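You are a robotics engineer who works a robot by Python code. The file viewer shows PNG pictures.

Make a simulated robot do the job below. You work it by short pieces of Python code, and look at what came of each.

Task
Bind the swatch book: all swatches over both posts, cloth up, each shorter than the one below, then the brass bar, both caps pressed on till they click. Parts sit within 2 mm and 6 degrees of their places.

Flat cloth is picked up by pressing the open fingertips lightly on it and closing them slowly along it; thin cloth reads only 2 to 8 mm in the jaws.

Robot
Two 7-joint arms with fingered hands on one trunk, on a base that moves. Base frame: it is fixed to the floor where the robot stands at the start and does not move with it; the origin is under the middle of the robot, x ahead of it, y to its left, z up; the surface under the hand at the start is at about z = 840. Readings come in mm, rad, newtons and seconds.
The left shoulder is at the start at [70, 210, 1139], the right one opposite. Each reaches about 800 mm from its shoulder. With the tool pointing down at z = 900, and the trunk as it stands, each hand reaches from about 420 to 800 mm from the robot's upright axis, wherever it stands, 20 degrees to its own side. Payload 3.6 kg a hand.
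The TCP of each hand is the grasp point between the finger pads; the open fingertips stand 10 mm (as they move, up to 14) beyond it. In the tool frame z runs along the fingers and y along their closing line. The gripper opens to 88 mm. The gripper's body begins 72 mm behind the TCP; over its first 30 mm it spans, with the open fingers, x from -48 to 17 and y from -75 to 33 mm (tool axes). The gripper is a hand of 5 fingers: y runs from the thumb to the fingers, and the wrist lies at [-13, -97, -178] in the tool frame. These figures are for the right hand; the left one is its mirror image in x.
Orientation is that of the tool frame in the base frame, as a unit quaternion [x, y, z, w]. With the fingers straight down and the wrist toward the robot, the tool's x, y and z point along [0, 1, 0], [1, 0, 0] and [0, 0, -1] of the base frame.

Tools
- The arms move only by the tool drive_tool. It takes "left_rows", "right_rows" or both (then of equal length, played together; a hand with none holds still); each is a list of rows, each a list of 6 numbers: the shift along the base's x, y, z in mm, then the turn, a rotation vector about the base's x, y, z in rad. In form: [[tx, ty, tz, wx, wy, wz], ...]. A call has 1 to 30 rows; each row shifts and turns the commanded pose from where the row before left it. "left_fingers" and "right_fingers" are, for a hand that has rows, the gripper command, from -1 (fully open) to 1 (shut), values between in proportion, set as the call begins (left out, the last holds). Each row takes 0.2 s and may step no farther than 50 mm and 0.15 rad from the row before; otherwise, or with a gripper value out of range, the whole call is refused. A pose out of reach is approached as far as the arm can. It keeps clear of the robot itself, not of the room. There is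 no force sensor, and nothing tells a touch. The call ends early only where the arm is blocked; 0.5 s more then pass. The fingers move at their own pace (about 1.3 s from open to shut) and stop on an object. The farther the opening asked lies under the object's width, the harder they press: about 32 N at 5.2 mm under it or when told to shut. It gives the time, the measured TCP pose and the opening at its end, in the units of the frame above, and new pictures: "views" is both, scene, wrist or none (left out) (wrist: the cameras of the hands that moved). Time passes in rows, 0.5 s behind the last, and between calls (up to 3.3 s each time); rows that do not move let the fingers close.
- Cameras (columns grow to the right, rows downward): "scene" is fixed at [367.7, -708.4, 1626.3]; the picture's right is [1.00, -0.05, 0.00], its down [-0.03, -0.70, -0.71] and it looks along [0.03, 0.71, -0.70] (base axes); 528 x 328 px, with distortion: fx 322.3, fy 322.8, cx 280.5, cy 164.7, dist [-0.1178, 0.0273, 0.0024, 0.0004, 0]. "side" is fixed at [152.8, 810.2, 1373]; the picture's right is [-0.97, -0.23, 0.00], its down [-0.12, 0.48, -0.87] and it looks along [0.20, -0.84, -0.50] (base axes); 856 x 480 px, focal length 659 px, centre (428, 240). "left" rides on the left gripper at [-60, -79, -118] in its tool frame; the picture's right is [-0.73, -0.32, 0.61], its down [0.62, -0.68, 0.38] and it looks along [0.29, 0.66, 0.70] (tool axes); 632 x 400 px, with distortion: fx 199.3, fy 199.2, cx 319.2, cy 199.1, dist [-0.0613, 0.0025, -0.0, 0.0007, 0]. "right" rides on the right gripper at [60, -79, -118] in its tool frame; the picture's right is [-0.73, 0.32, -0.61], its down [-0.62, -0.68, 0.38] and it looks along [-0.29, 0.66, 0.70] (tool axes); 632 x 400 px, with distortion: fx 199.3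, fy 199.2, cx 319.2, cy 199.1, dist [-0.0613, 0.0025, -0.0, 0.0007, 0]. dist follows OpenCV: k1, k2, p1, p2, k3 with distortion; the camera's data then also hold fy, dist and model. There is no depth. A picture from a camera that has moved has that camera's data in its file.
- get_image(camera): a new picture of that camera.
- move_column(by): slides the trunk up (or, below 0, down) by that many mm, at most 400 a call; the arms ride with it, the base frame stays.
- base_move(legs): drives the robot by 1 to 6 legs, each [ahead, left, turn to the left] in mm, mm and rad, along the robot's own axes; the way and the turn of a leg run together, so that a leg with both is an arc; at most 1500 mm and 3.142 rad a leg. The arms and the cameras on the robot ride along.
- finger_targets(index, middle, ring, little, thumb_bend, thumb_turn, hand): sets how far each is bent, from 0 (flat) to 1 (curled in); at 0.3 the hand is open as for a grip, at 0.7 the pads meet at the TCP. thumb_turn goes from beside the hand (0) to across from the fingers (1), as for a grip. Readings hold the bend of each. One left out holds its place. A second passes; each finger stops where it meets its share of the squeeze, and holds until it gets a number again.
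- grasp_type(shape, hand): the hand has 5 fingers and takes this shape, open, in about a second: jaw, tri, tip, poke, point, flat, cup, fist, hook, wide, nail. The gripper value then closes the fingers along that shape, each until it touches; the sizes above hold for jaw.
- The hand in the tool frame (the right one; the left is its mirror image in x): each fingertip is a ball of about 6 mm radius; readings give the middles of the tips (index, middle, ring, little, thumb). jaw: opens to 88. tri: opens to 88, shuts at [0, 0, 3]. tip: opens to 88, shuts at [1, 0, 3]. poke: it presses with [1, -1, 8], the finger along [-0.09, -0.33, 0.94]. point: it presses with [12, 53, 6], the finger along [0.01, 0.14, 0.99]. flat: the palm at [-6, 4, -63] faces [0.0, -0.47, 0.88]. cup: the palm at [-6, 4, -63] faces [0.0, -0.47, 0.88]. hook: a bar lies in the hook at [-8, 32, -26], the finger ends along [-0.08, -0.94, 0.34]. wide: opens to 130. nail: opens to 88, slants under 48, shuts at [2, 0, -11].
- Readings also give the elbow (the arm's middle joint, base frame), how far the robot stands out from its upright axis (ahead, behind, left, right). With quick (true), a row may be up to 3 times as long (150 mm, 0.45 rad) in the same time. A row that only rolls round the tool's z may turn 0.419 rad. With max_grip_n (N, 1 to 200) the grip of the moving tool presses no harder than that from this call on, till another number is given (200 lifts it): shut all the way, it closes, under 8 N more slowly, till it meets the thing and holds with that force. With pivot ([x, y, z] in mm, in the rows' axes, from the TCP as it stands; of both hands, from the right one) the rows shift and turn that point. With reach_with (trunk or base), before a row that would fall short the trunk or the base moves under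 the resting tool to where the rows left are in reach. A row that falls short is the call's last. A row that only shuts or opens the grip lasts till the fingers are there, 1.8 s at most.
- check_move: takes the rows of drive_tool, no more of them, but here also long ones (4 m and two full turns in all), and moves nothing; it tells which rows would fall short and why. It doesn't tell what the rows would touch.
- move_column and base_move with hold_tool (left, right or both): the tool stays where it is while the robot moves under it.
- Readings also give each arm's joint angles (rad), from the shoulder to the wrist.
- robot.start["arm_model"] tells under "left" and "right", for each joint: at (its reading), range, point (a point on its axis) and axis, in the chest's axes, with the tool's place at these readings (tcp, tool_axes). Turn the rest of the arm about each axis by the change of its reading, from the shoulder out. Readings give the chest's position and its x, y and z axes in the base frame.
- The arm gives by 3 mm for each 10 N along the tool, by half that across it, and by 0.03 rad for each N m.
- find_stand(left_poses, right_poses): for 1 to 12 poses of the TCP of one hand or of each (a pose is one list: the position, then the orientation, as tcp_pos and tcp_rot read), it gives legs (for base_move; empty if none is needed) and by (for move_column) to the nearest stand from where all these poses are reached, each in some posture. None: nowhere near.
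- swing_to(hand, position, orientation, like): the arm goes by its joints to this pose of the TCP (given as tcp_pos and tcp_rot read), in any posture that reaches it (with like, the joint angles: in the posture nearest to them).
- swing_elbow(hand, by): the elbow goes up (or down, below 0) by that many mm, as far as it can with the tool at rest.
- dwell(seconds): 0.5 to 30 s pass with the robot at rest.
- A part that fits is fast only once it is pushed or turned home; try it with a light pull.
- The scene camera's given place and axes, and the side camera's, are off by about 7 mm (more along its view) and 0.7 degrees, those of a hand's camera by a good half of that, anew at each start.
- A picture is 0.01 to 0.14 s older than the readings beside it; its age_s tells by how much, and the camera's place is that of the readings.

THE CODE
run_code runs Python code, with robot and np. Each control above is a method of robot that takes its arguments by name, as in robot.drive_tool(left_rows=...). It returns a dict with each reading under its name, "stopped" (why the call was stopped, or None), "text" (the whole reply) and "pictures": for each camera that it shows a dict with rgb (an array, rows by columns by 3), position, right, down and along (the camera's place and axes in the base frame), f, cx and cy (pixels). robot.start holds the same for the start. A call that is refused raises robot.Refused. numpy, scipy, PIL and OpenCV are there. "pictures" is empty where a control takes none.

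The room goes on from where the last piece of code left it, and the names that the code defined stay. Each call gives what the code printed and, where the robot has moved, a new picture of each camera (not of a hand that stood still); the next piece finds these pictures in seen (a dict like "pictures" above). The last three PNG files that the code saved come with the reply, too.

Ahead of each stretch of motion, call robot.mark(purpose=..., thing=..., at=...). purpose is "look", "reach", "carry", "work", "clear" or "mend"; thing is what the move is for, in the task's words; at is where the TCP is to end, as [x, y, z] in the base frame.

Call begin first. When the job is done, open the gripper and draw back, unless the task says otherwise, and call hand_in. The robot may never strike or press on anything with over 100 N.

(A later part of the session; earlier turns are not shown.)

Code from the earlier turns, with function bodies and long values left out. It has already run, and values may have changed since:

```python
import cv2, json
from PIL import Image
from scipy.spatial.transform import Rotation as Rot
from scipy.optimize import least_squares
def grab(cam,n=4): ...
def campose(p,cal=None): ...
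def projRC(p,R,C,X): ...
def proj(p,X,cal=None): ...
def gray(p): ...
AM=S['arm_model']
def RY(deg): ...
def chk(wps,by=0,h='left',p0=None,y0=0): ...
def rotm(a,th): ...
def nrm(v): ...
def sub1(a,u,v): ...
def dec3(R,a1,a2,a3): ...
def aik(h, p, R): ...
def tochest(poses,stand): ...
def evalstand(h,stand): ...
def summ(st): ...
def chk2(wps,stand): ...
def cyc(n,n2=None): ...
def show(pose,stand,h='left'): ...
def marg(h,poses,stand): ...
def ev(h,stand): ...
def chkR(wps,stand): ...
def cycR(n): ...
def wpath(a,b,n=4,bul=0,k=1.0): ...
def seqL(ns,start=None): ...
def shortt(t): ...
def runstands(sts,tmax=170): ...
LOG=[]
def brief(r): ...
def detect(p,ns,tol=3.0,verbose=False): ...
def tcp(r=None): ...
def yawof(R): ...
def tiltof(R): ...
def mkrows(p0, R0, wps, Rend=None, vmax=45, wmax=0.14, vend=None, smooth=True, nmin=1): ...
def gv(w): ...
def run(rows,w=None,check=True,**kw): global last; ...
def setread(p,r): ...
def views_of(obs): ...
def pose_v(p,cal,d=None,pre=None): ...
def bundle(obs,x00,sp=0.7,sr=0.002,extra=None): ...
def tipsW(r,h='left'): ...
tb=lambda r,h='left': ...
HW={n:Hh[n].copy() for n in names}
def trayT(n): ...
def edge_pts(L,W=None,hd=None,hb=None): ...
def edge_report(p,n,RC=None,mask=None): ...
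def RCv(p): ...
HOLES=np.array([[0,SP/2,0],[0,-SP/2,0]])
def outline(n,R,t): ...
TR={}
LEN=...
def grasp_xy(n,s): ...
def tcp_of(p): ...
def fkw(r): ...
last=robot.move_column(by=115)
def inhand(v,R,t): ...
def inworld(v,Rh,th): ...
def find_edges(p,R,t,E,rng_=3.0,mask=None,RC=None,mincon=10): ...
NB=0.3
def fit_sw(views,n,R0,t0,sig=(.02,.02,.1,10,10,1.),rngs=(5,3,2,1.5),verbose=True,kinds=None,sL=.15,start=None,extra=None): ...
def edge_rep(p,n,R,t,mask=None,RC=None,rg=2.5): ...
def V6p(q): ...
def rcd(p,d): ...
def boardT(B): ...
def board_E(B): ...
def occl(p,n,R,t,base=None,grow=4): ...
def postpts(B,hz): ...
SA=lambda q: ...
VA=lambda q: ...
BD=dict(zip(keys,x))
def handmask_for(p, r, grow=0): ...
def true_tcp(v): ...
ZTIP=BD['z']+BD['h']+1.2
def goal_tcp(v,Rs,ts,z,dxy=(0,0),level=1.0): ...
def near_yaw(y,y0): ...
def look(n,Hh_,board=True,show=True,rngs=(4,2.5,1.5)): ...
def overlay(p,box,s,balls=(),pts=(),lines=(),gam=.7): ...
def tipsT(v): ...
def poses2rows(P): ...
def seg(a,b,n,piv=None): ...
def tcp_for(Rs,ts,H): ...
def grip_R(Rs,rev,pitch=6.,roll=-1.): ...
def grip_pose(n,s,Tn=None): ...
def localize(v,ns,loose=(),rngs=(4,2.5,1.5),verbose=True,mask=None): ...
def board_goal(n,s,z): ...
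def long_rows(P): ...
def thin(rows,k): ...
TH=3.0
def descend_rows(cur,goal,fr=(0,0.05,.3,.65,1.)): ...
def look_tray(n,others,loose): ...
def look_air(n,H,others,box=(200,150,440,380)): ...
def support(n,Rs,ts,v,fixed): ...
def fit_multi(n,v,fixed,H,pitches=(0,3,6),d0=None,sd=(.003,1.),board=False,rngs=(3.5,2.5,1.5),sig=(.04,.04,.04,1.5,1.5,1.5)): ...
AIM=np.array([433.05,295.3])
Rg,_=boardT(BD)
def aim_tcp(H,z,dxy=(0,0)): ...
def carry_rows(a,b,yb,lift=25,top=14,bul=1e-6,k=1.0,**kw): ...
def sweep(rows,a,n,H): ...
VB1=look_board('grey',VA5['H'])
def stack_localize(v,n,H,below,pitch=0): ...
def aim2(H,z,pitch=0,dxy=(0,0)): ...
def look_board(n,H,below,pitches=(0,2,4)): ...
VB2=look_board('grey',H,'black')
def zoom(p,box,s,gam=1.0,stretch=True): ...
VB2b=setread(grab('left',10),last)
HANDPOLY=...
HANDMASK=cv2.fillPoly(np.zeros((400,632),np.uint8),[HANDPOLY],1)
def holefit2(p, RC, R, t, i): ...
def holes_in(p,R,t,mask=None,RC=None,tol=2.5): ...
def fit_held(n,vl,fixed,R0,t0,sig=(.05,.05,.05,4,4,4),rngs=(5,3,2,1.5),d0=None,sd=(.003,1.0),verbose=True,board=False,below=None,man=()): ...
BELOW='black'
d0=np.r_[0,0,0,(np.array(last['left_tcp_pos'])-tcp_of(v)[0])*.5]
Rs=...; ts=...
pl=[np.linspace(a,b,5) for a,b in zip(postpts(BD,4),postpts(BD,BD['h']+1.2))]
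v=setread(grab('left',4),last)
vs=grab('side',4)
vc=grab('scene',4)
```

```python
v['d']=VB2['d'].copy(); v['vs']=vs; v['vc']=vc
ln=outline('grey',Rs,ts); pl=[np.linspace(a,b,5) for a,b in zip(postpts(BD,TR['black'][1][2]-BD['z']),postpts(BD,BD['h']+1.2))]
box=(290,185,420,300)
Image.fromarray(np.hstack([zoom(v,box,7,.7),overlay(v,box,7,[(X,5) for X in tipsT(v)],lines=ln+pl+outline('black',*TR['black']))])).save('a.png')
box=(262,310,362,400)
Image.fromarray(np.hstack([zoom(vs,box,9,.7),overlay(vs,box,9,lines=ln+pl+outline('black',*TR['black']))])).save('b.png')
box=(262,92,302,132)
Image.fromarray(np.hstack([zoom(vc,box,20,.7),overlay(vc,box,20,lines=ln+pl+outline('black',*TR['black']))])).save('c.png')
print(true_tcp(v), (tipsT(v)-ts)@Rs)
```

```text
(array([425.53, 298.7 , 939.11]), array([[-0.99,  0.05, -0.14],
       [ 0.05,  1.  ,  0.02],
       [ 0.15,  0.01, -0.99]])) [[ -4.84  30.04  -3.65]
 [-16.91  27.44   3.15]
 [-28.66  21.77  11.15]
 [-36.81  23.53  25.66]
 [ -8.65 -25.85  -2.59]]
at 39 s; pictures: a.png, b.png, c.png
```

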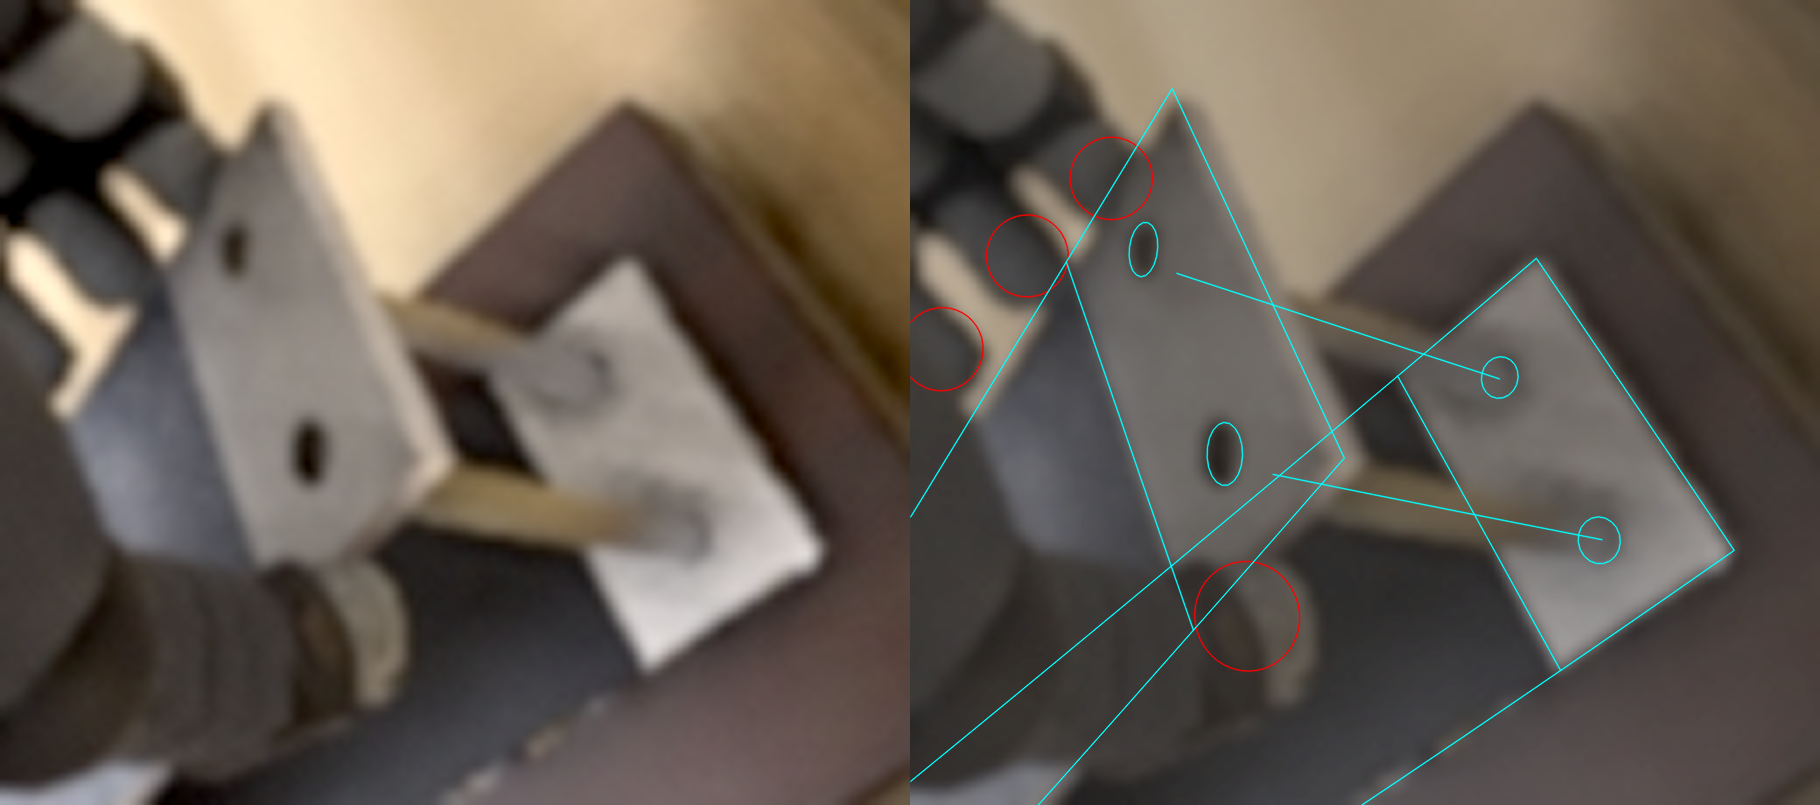

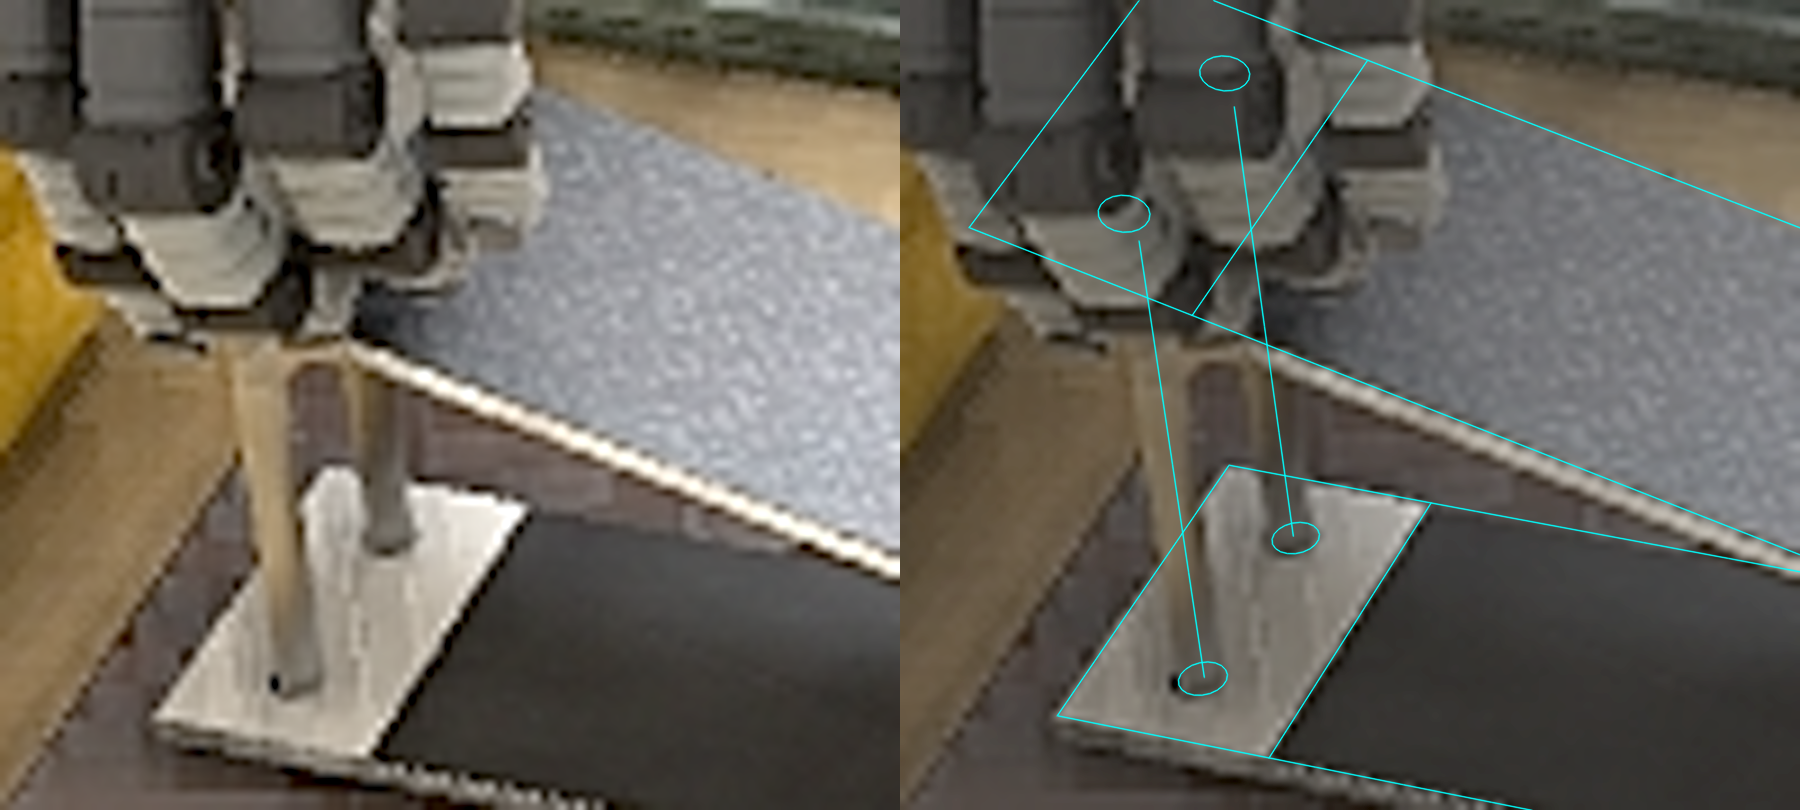

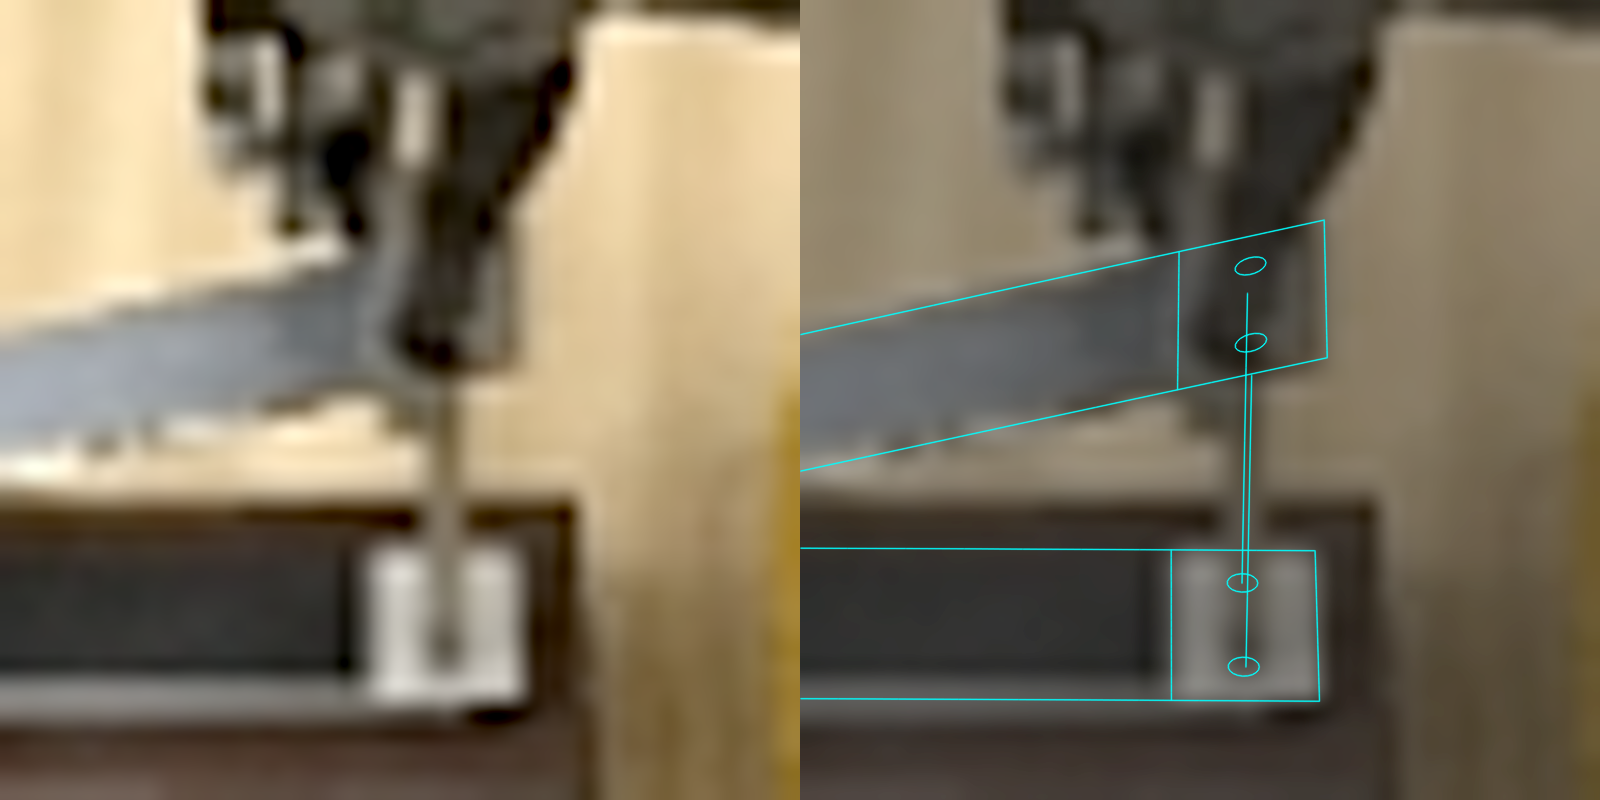

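```python
p0,R0=true_tcp(v); Hg=(R0.T@Rs,R0.T@(ts-p0)); v['H']=Hg; v['sw']=(Rs,ts); VG0=v
for pitch in (12,10,8,5):
  for roll in (-4,-2,0,3):
    Rw=Rg@Rot.from_euler('y',-pitch,degrees=True).as_matrix()@Rot.from_euler('x',roll,degrees=True).as_matrix()
    g=tcp_for(Rw,np.array([AIM[0],AIM[1],940.6])+Rw[:,2]*1.5*[1,1,0],Hg)
    rows=poses2rows([(p0,R0)]+seg((p0,R0),g,3))
    t=robot.check_move(left_rows=rows+[[0,0,-25,0,0,0]])['text'].split('\n')[0]
    print(pitch,roll,(g[0]-p0).round(1),np.degrees(tiltof(g[1]))[:2].round(1),t[:200])
```

```text
12 -4 [-0.8 -1.6  0.4] [-0.4 11.3] every row is in reach
12 -2 [-0.9 -1.7  0.4] [ 1.4 11.2] every row is in reach
12 0 [-0.9 -1.8  0.5] [ 3.3 11.2] every row is in reach
12 3 [-0.9 -1.9  0.6] [ 6.  11.2] every row is in reach
10 -4 [-0.8 -1.6  0.7] [-0.4 13.3] every row is in reach
10 -2 [-0.8 -1.7  0.7] [ 1.5 13.2] every row is in reach
10 0 [-0.8 -1.8  0.8] [ 3.3 13.2] every row is in reach
10 3 [-0.9 -1.9  0.9] [ 6.1 13.2] every row is in reach
8 -4 [-0.8 -1.6  1. ] [-0.3 15.3] every row is in reach
8 -2 [-0.8 -1.7  1. ] [ 1.5 15.2] every row is in reach
8 0 [-0.8 -1.8  1.1] [ 3.4 15.2] every row is in reach
8 3 [-0.8 -1.9  1.1] [ 6.2 15.2] every row is in reach
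5 -4 [-0.7 -1.7  1.4] [-0.3 18.3] every row is in reach
5 -2 [-0.7 -1.7  1.4] [ 1.6 18.2] every row is in reach
5 0 [-0.8 -1.8  1.5] [ 3.5 18.2] every row is in reach
5 3 [-0.8 -1.9  1.6] [ 6.3 18.2] every row is in reach
at 39 s; pictures: scene, side
```

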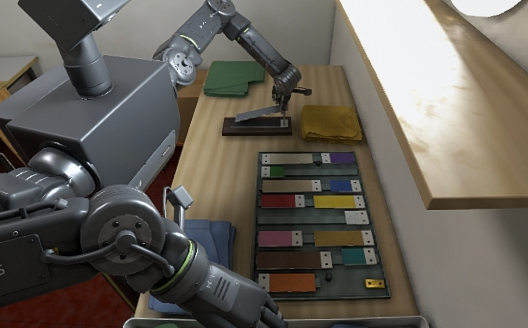

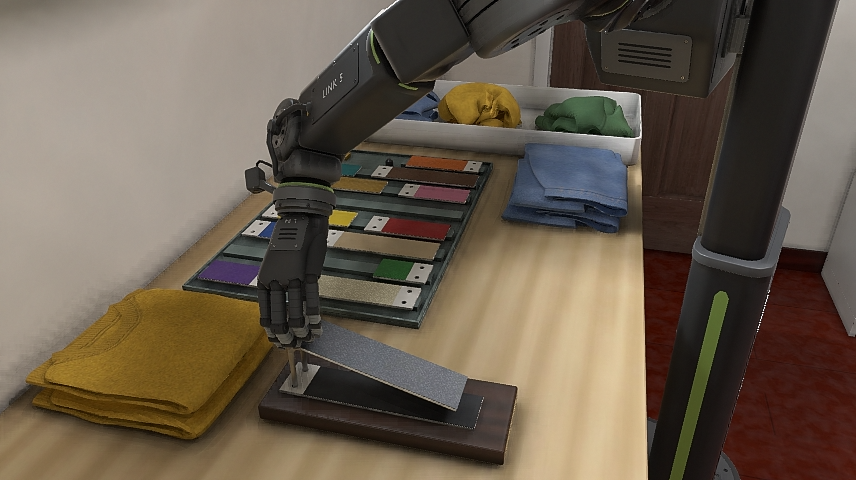

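```python
print(AM['left']['range']); print(LOG[-1]['stopped'], LOG[-1]['text'][:400])
def goalH(H,z,pitch=0,roll=0,dxy=(0,0),dyaw=0):
    Rw=Rot.from_euler('z',dyaw,degrees=True).as_matrix()@Rg@Rot.from_euler('y',-pitch,degrees=True).as_matrix()@Rot.from_euler('x',roll,degrees=True).as_matrix()
    return tcp_for(Rw,np.array([AIM[0]+dxy[0],AIM[1]+dxy[1],z])+Rw[:,2]*1.5*[1,1,0],H)
g=goalH(Hg,940.8,7,-0.5)
rows=poses2rows([(p0,R0)]+seg((p0,R0),g,4))
print(np.round(rows,3))
robot.mark(purpose='carry',thing='grey swatch',at=[float(x) for x in g[0]])
run(rows)
v=look_board('grey',Hg,'black',pitches=(0,3,6)); VG1=v
```

```text
[[-1.15192, 2.96706], [-0.40143, 2.56563], [-2.56563, 2.56563], [0.03491, 2.51327], [-2.86234, 2.86234], [-1.41372, 1.41372], [-3.00197, 3.00197]]
None t: 39.1
left_tcp_pos: [424.6, 298.6, 941.6]
left_tcp_rot: [0.019, 0.997, 0.009, -0.073]
left_gripper_width: 40.3
left_shape: jaw
left_bend: [0.49, 0.52, 0.58, 0.56, 0.55, 1.0]
left_fingertips: [[-5.0, 28.4, 4.2], [8.8, 26.0, 2.6], [22.8, 20.6, -0.4], [36.0, 23.0, -10.4], [-0.6, -27.4, 1.8]]
left_joint angles: [0.586, 1.787, -1.218, 1.943, 1.002, -1.412, 2.22]
left_elbow: [217.5, 287.8, 1292.1]
rig
[[-0.2  -0.45  0.35  0.01  0.03  0.01]
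 [-0.2  -0.45  0.35  0.01  0.03  0.01]
 [-0.2  -0.45  0.35  0.01  0.03  0.01]
 [-0.2  -0.45  0.35  0.01  0.03  0.01]]
t 40.4 None [425.6 295.2 942.6] yaw 89.65 tilt [ 2.58 15.97] w 40.0 q [-0.17  1.84 -0.57  1.86  1.19 -1.4   2.21] el [ 260.  265. 1317.] chest 1254.5
grey score 195 (start 6) t [432.57 295.62 941.62] yaw -0.31 head up 9.76 roll -0.78 d [ 0.06  0.1  -0.06] [ 0.88 -0.33  1.13]
   tcp in swatch frame [-6.43  0.36  1.85] pitch in hand 25.89 tips [[-2.5, 29.4, -1.9], [-15.0, 26.4, 4.7], [-26.4, 20.7, 13.2], [-33.9, 22.5, 28.1], [-7.7, -27.2, -2.2]]
   off aim [-0.23  0.3 ] height of underside over tips 3.7 yaw err 0.92
at 40 s; pictures: scene, left, side, a.png
```

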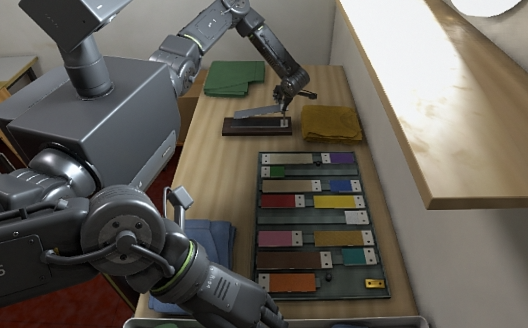

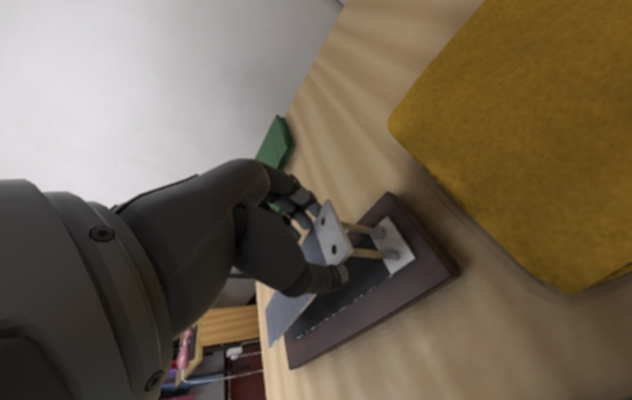

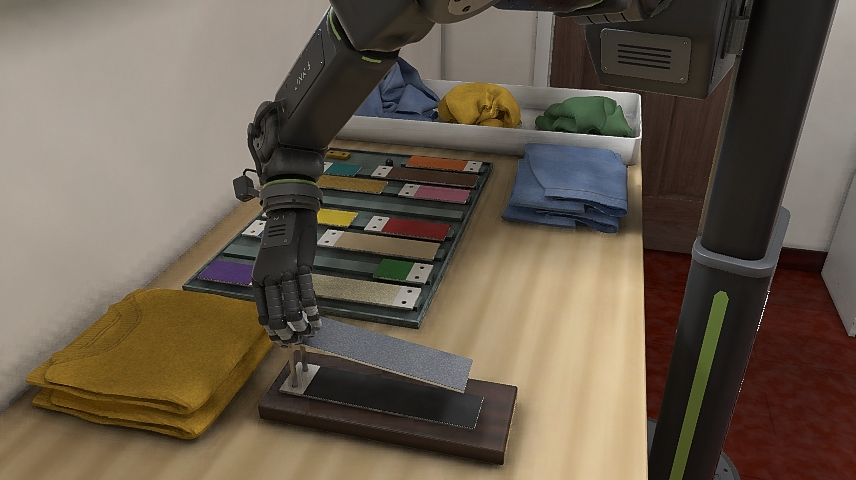

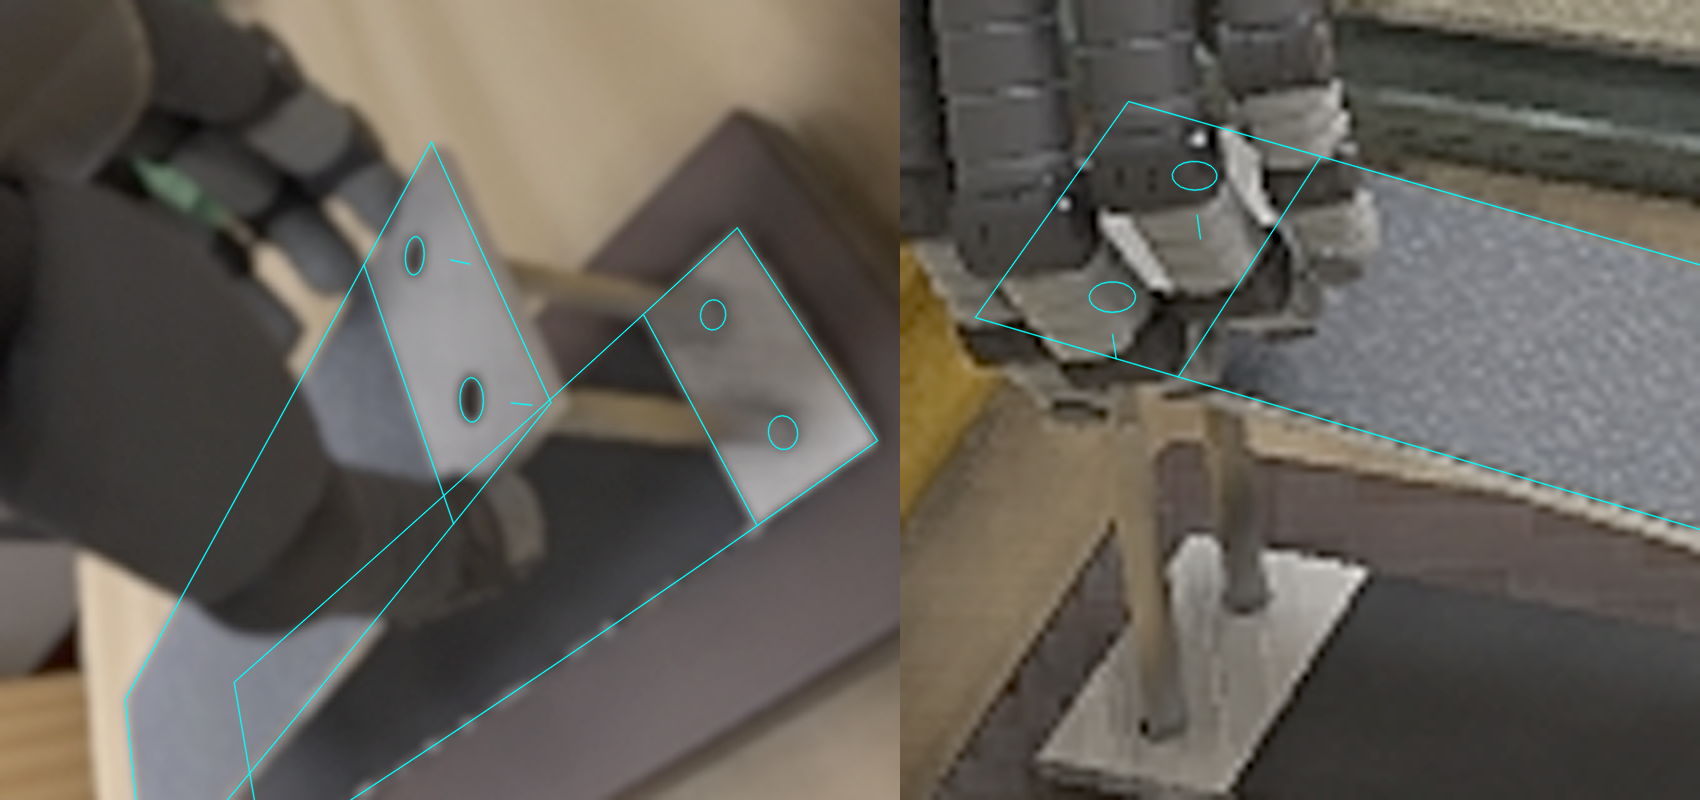

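```python
p0,R0=true_tcp(v); H=v['H']
g1=goalH(H,939.6,8.8,-0.5); g2=goalH(H,930.0,7.5,-0.3)
P=[(p0,R0)]+seg((p0,R0),g1,1)+seg(g1,g2,3)
rows=poses2rows(P); print(np.round(rows,3))
robot.mark(purpose='carry',thing='grey swatch',at=[float(x) for x in g2[0]])
run(rows)
v=look_board('grey',H,'black',pitches=(0,3,6)); VG2=v; print(last['left_fingertips'])
```

```text
[[ 0.27 -0.21 -1.91  0.01  0.02 -0.01]
 [ 0.02 -0.   -3.15  0.    0.01  0.  ]
 [ 0.02 -0.   -3.15  0.    0.01  0.  ]
 [ 0.02 -0.   -3.15  0.    0.01  0.  ]]
t 41.7 None [425.3 294.7 931.2] yaw 88.49 tilt [ 3.35 18.25] w 40.0 q [-0.34  1.83 -0.43  1.83  1.19 -1.41  2.19] el [ 274.  264. 1307.] chest 1253.1
grey score 199 (start 0) t [432.45 295.02 930.04] yaw -1.21 head up 8.39 roll -0.01 d [ 0.13  0.08 -0.01] [-0.19 -0.    1.05]
   tcp in swatch frame [-6.68  0.53  1.6 ] pitch in hand 26.98 tips [[-2.7, 29.6, -2.3], [-15.1, 26.6, 4.5], [-26.4, 21.0, 13.3], [-33.6, 22.8, 28.3], [-8.1, -27.1, -2.3]]
   off aim [-0.39 -0.28] height of underside over tips -7.9 yaw err 0.03
[[-5.4, 28.9, 3.2], [8.8, 26.0, 2.6], [22.8, 20.6, -0.4], [36.0, 23.0, -10.4], [-0.4, -27.8, 2.7]]
at 42 s; pictures: scene, left, side, a.png
```

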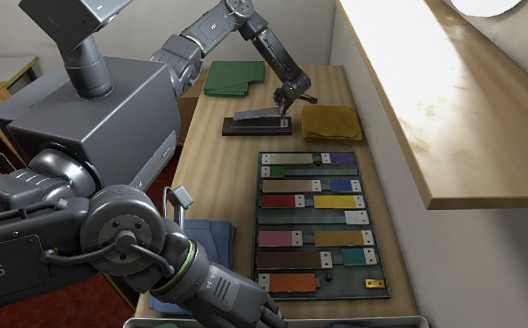

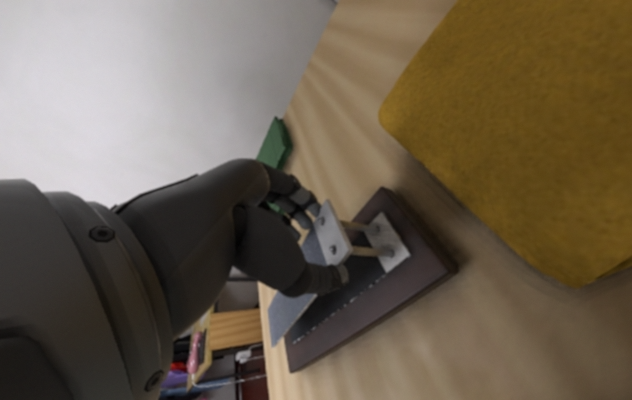

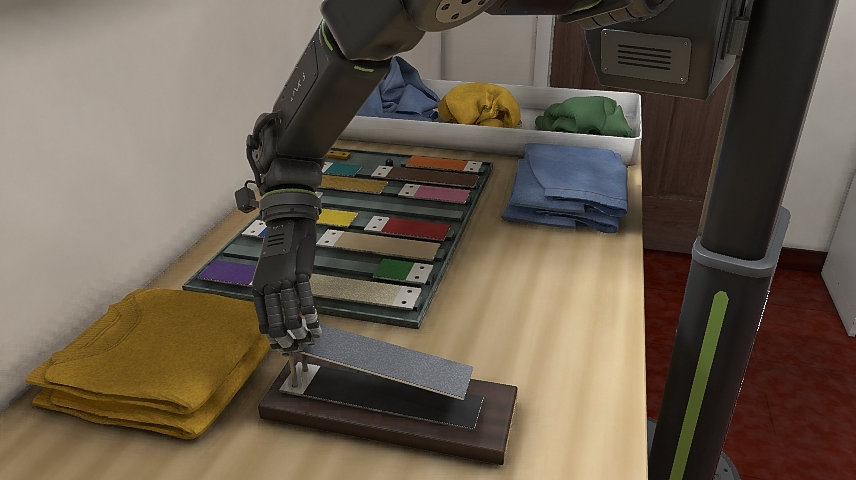

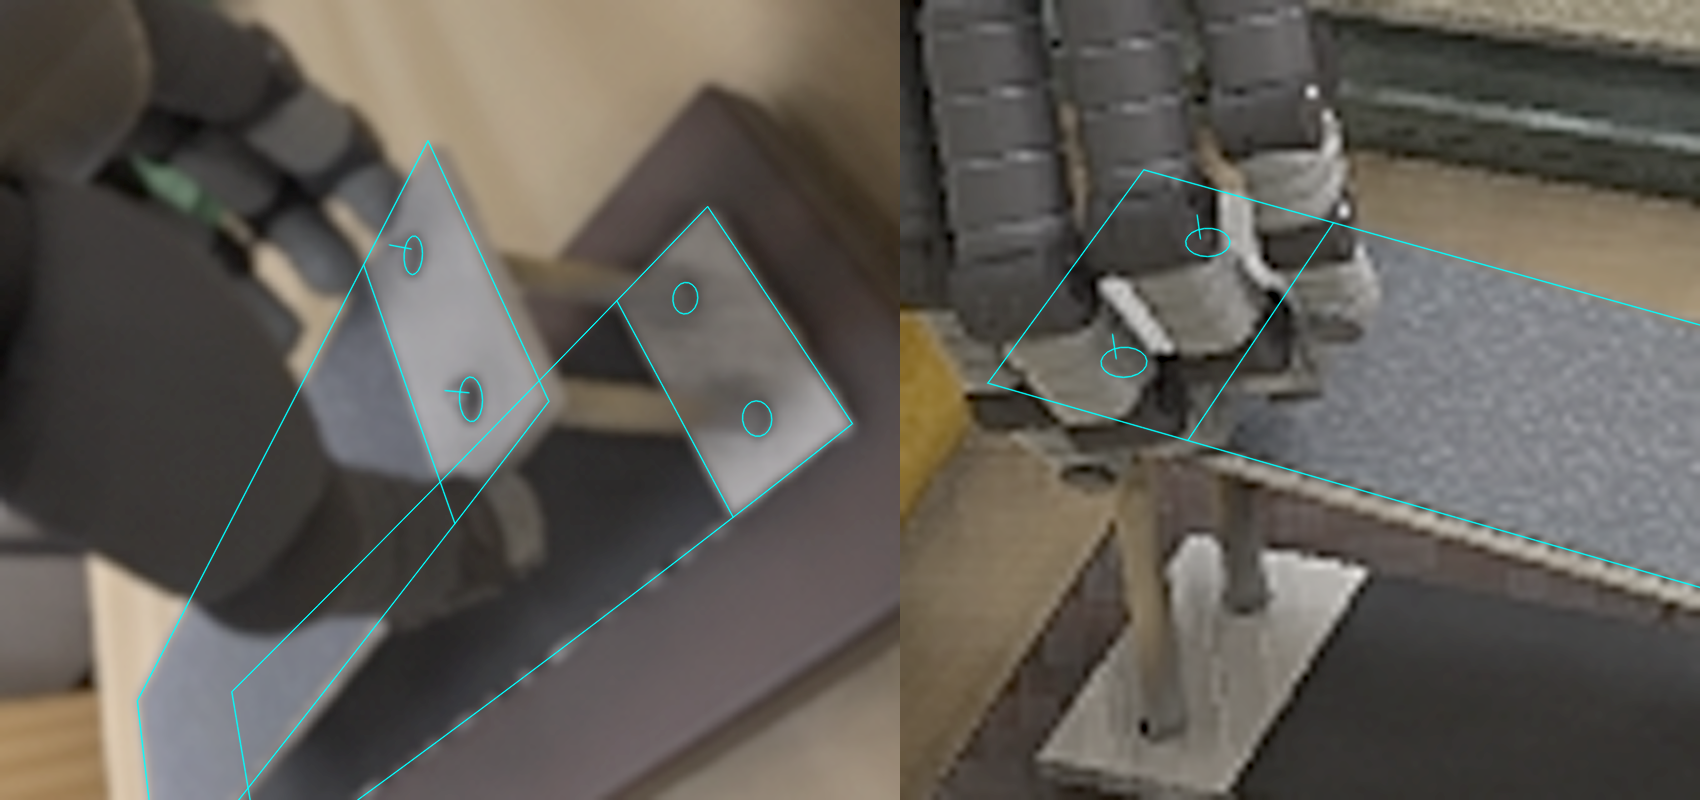

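```python
Image.fromarray(np.hstack([zoom(VG1,(300,195,380,275),10,.7),zoom(VG2,(300,195,380,275),10,.7)])).save('b.png')
dz=[-4,-7,-9,-9,-8,-5]
rows=[[0.15 if i<2 else 0,0.1 if i<2 else 0,d,0,0,0] for i,d in enumerate(dz)]
robot.mark(purpose='carry',thing='grey swatch',at=[425.5,295,889])
run(rows)
v=look_board('grey',VG2['H'],'black',pitches=(-3,0,3)); VG3=v; print(last['left_fingertips'])
```

```text
t 43.4 None [425.1 295.3 890.6] yaw 88.49 tilt [ 3.35 18.25] w 40.0 q [-0.72  1.83 -0.16  1.75  1.18 -1.32  2.25] el [ 293.  255. 1287.] chest 1252.5
grey score 200 (start -3) t [432.28 295.5  888.97] yaw -1.18 head up 5.58 roll -0.09 d [0.09 0.01 0.23] [-1.26  1.24 -0.73]
   tcp in swatch frame [-8.27  1.85  1.17] pitch in hand 24.14 tips [[-4.2, 30.9, -2.5], [-16.9, 27.9, 3.7], [-29.1, 21.4, 11.2], [-36.5, 24.1, 26.5], [-9.5, -25.8, -2.9]]
   off aim [-0.62  0.2 ] height of underside over tips -49.0 yaw err 0.05
[[-5.4, 28.9, 3.2], [8.8, 26.0, 2.6], [23.0, 19.7, 0.4], [36.0, 23.0, -10.4], [-0.4, -27.8, 2.7]]
at 43 s; pictures: scene, left, side, b.png, a.png
```

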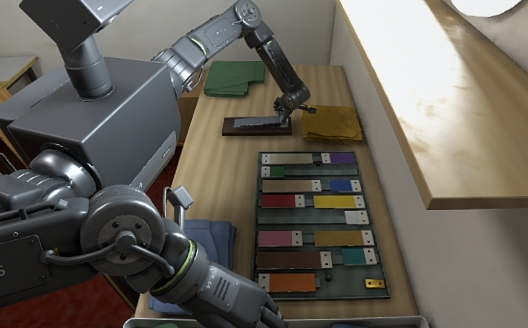

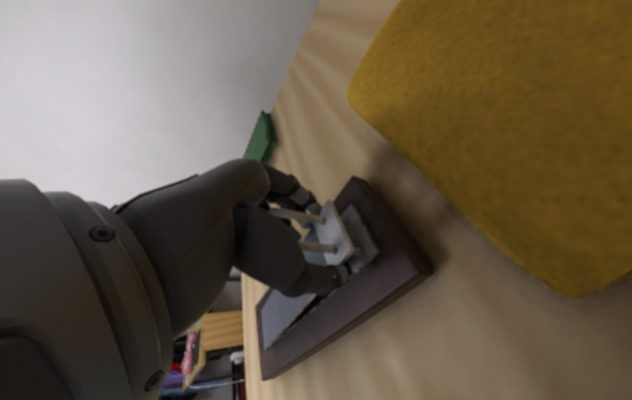

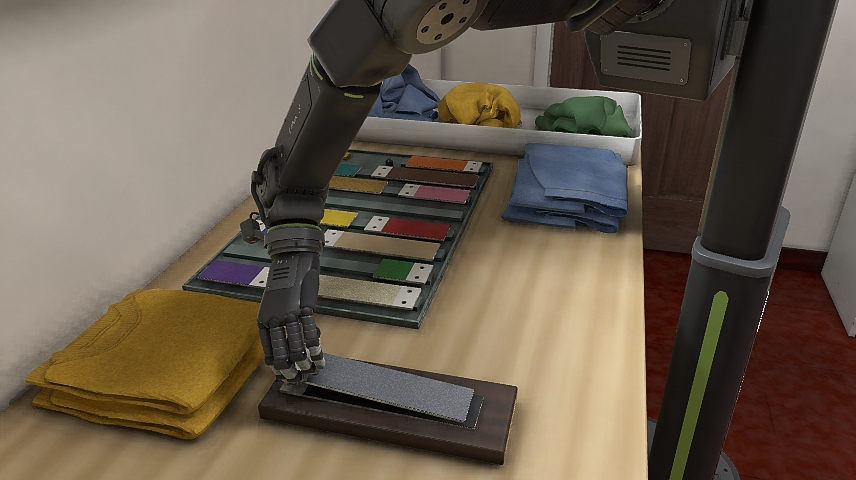

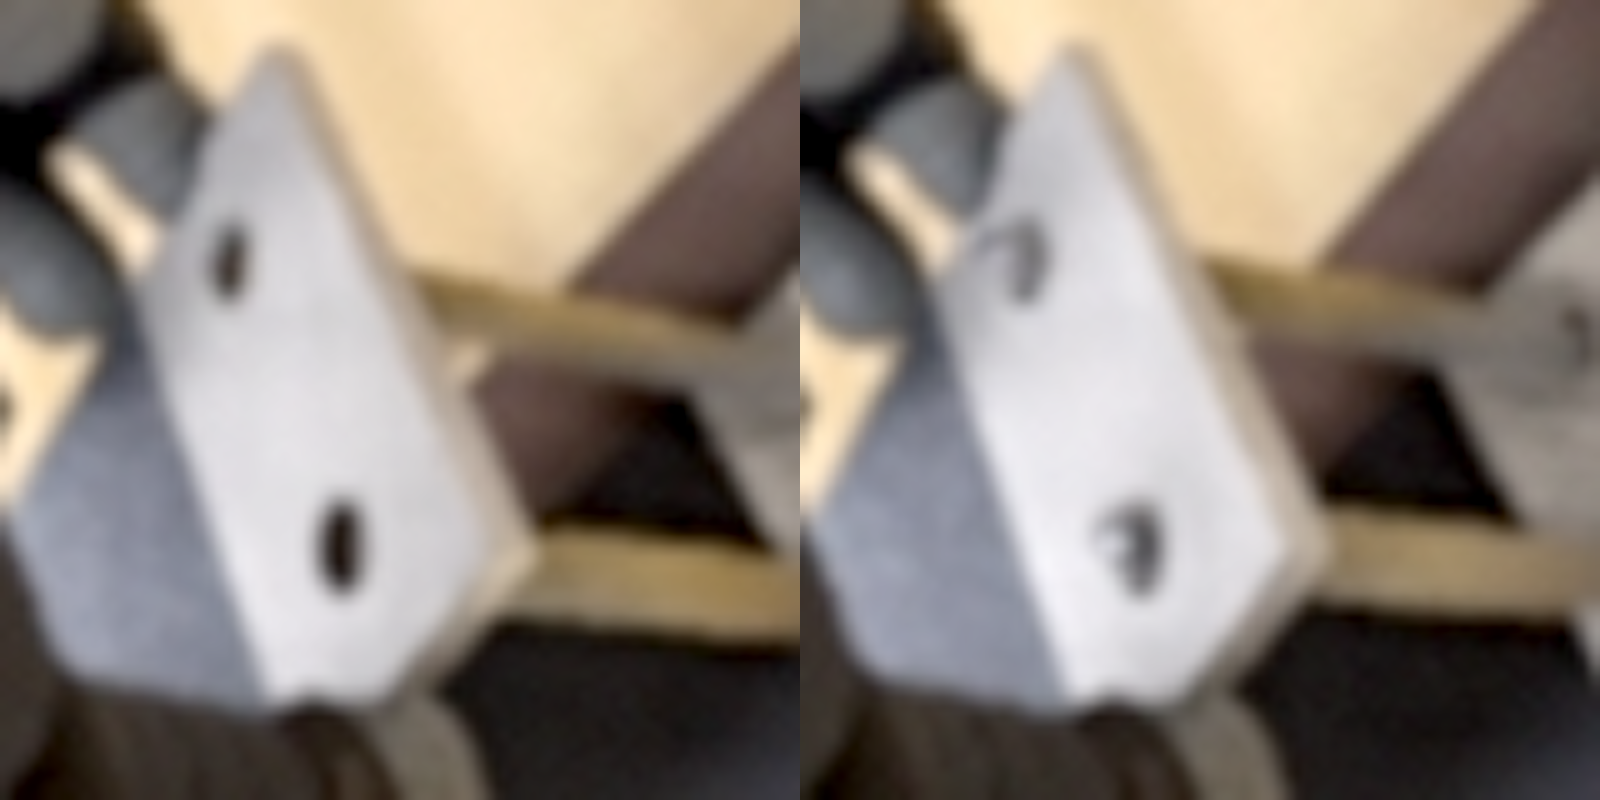

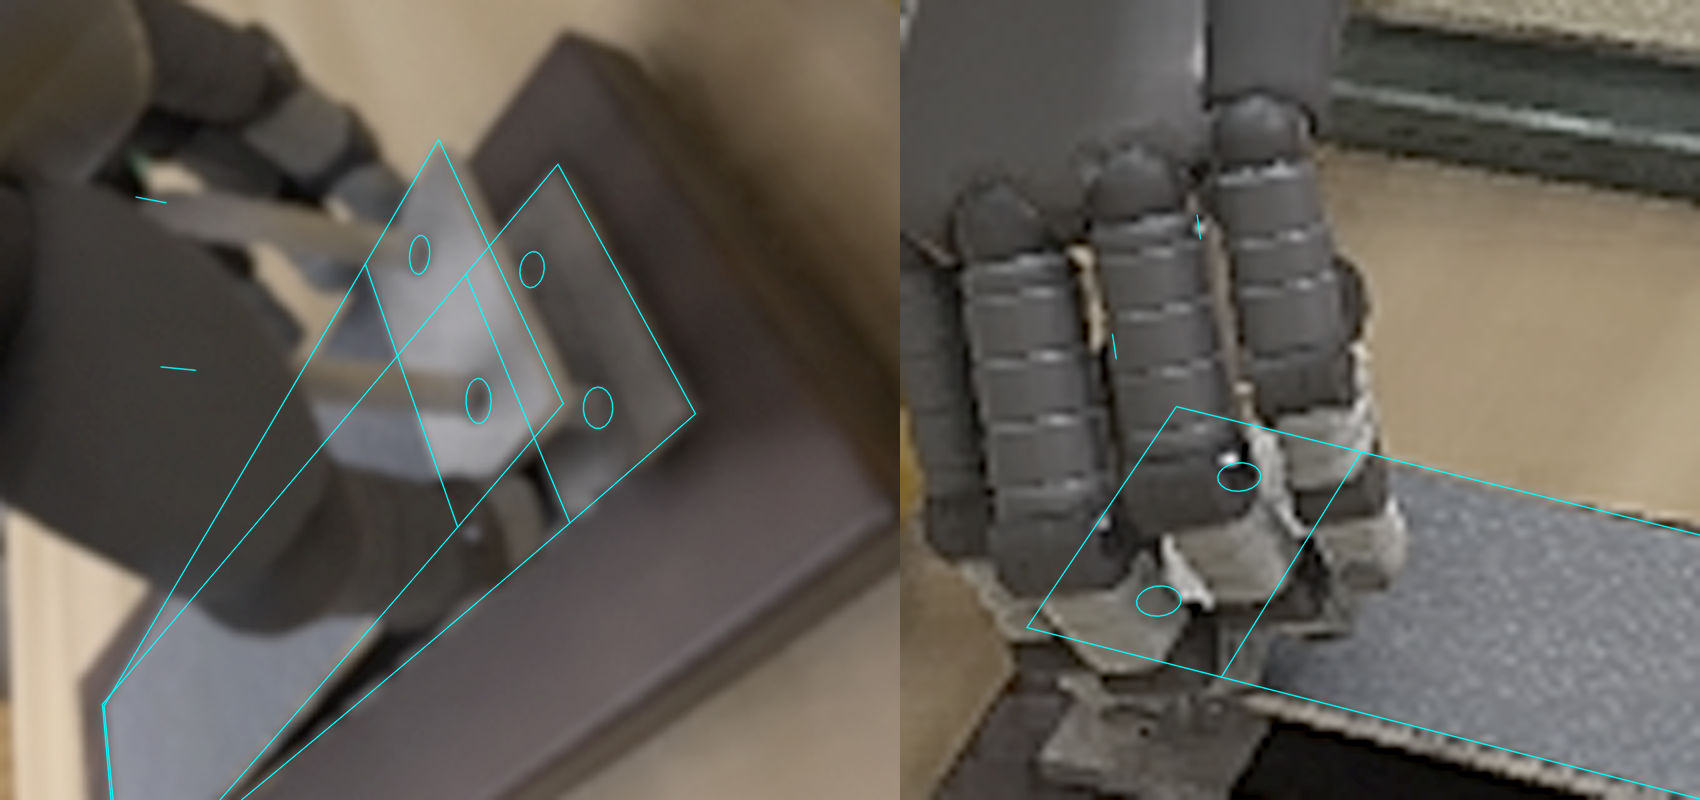

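```python
v=VG3; p,R=true_tcp(v)
lines=[];pts=[]
im=cv2.resize(v['rgb'][150:340,220:400],None,fx=5,fy=5,interpolation=cv2.INTER_CUBIC); im=(255*(im/255.)**.6).astype(np.uint8)
RC=rcd(v,v['d'])
for s,col in zip((2,10,20,30,45),((255,0,0),(0,255,0),(0,255,255),(255,255,0),(255,0,255))):
    for y in (13.46,-13.46):
        u=projRC(v,*RC,p+R@[s,y,2+s*.1]); cv2.circle(im,tuple(int(x) for x in (u-[220,150]+.5)*5),6,col,2)
    a=[projRC(v,*RC,p+R@[s-14.5,y,2+(s-14.5)*.1]) for y in (24,-24)]
    cv2.line(im,*[tuple(int(x) for x in (u-[220,150]+.5)*5) for u in a],col,1)
Image.fromarray(im).save('a.png')
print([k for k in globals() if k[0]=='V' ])
for n in TR: print(n,TR[n][1].round(1),LEN[n])
print(HW.keys())
for k in HW:
    if k.startswith('cap') or k=='bar': print(k,HW[k])
```

```text
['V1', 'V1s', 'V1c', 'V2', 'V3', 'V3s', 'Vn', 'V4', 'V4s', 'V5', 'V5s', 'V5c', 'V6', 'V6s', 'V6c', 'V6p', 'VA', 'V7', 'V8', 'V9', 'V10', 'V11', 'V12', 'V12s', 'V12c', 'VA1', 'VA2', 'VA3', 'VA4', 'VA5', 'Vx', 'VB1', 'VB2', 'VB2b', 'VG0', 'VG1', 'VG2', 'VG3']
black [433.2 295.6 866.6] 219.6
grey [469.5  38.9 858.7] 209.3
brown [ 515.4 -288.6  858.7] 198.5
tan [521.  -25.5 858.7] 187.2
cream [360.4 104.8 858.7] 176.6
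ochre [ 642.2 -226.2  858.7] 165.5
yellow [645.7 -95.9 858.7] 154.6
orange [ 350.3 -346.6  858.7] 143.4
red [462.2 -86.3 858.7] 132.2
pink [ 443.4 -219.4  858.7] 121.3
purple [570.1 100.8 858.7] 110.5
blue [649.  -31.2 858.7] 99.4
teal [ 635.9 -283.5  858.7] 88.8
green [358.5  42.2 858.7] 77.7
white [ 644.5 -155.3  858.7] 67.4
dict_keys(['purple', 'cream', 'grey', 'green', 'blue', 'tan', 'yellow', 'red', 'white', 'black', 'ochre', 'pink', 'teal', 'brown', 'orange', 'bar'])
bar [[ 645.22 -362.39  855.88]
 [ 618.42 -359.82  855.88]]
at 43 s; pictures: a.png
```

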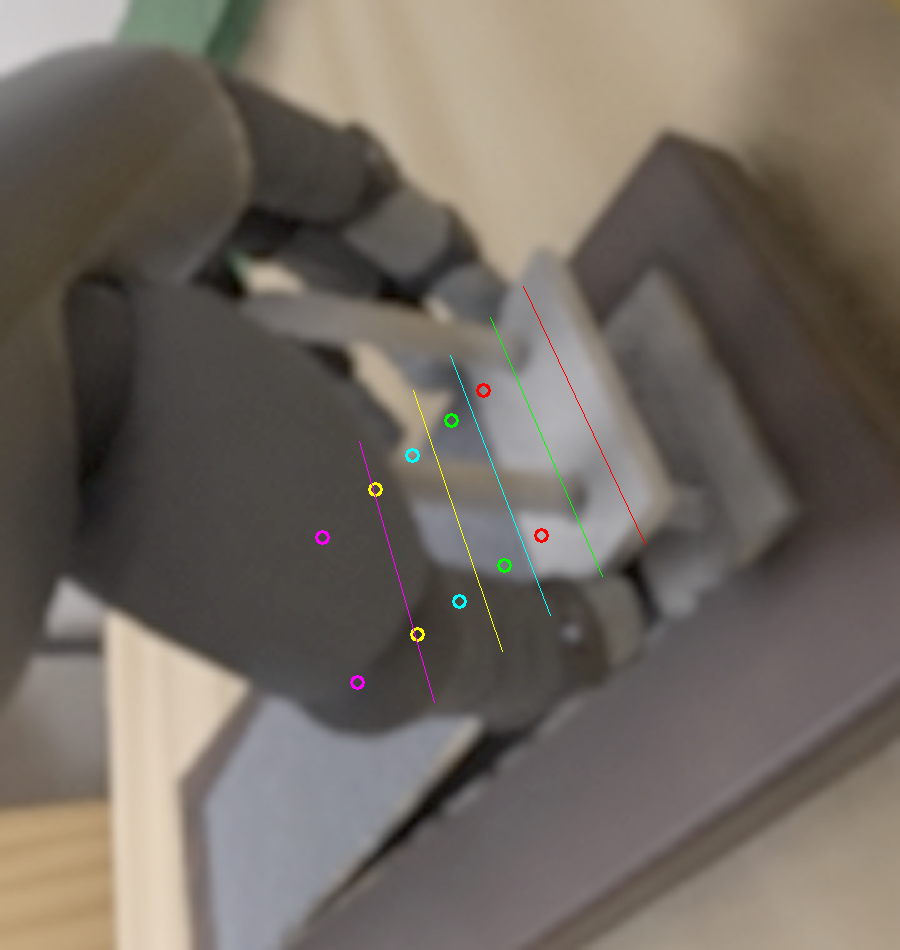

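```python
v=VG3; p,R=true_tcp(v); RC=rcd(v,v['d'])
def backx(u,x):
    f=lambda a:projRC(v,*RC,p+R@[x,a[0],a[1]])-u
    return least_squares(f,[30,-10]).x
for nm,z in dict(tip=(490,310),dip=(445,268),pip=(365,180),mcp=(220,120)).items():
    print(nm,backx(np.array(z)/5+[220,150]-.5,-5).round(1))
print(projRC(v,*RC,tipsT(v)[0]),(projRC(v,*RC,tipsT(v)[0])-[220,150]+.5)*5)
cur=tcp()
for n in ['brown','tan','cream','ochre','yellow','orange','red','pink','purple','blue','teal','green','white']:
    t=TR[n][1]
    out=[]
    for yw in (88.3,-91.7):
        a=(cur[0],cur[1]); b=(t+[0,0,2],RY(yw))
        rows=thin(carry_rows(a,b,yw,lift=65,top=60),3)
        tx=robot.check_move(left_rows=rows)['text'].split('\n')[0]
        out.append('OK' if tx.startswith('every') else tx[:110])
    print(n,out)
st=robot.start['pictures']
print(st.keys())
u=proj(dict(st['side'],name='side'),np.array(robot.start['left_tcp_pos'])); print(u)
```

```text
tip [25.4  1.6]
dip [30.3 -7.9]
pip [ 42.8 -22.4]
mcp [ 34.5 -53.3]
[317.7  208.86] [490.98 296.81]
brown ['left hand would fall short: row 4, 5, 6 (row 4: joint 1, 2 at its end (1 is at the shoulder); short by 126.0 m', 'left hand would fall short: row 7, 8, 9 (row 7: joint 1, 2 at its end (1 is at the shoulder); short by 36.0 mm']
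tan ['left hand would fall short: row 4 (row 4: joint 1, 2 at its end (1 is at the shoulder); short by 73.0 mm and 0', 'left hand would fall short: row 9 (row 9: joint 1 at its end (1 is at the shoulder); short by 18.0 mm and 0.05']
cream ['left hand would fall short: row 3 (row 3: joint 6, 7 at its end (1 is at the shoulder); short by 62.0 mm and 0', 'OK']
ochre ['left hand would fall short: row 3, 4, 5, 6 (row 3: joint 1, 2 at its end (1 is at the shoulder); short by 24.0', 'left hand would fall short: row 6, 7, 8, 9 (row 6: joint 1, 2 at its end (1 is at the shoulder); short by 14.0']
yellow ['left hand would fall short: row 3, 4, 5 (row 3: joint 1, 2 at its end (1 is at the shoulder); short by 13.0 mm', 'left hand would fall short: row 7, 8, 9 (row 7: joint 1, 2 at its end (1 is at the shoulder); short by 32.0 mm']
orange ['left hand would fall short: row 3, 4, 5, 6, 7 (row 3: joint 6, 7 at its end (1 is at the shoulder); short by 5', 'left hand would fall short: row 7, 8, 9 (row 7: joint 1, 2 at its end (1 is at the shoulder); short by 72.0 mm']
red ['left hand would fall short: row 3, 4, 5 (row 3: joint 1, 7 at its end (1 is at the shoulder); short by 12.0 mm', 'left hand would fall short: row 9 (row 9: joint 1, 2 at its end (1 is at the shoulder); short by 10.0 mm and 0']
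pink ['left hand would fall short: row 3, 4, 5, 6 (row 3: joint 1, 2, 7 at its end (1 is at the shoulder); short by 1', 'left hand would fall short: row 8, 9 (row 8: joint 1, 2 at its end (1 is at the shoulder); short by 9.0 mm and']
purple ['left hand would fall short: row 3, 4 (row 3: joint 1, 2 at its end (1 is at the shoulder); short by 34.0 mm an', 'left hand would fall short: row 9 (row 9: joint 1 at its end (1 is at the shoulder); short by 49.0 mm and 0.15']
blue ['left hand would fall short: row 3, 4, 5 (row 3: joint 1, 2 at its end (1 is at the shoulder); short by 15.0 mm', 'left hand would fall short: row 7, 8, 9 (row 7: joint 1 at its end (1 is at the shoulder); short by 30.0 mm an']
teal ['left hand would fall short: row 3, 4, 5, 6 (row 3: joint 1, 2 at its end (1 is at the shoulder); short by 24.0', 'left hand would fall short: row 6, 7, 8, 9 (row 6: joint 1, 2 at its end (1 is at the shoulder); short by 39.0']
green ['left hand would fall short: row 3, 4 (row 3: joint 6, 7 at its end (1 is at the shoulder); short by 80.0 mm an', 'OK']
white ['left hand would fall short: row 3, 4, 5, 6 (row 3: joint 1, 2 at its end (1 is at the shoulder); short by 16.0', 'left hand would fall short: row 7, 8, 9 (row 7: joint 1, 2 at its end (1 is at the shoulder); short by 50.0 mm']
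dict_keys(['scene', 'right', 'left', 'side'])
[238.75 142.77]
at 43 s; pictures: scene, side
```

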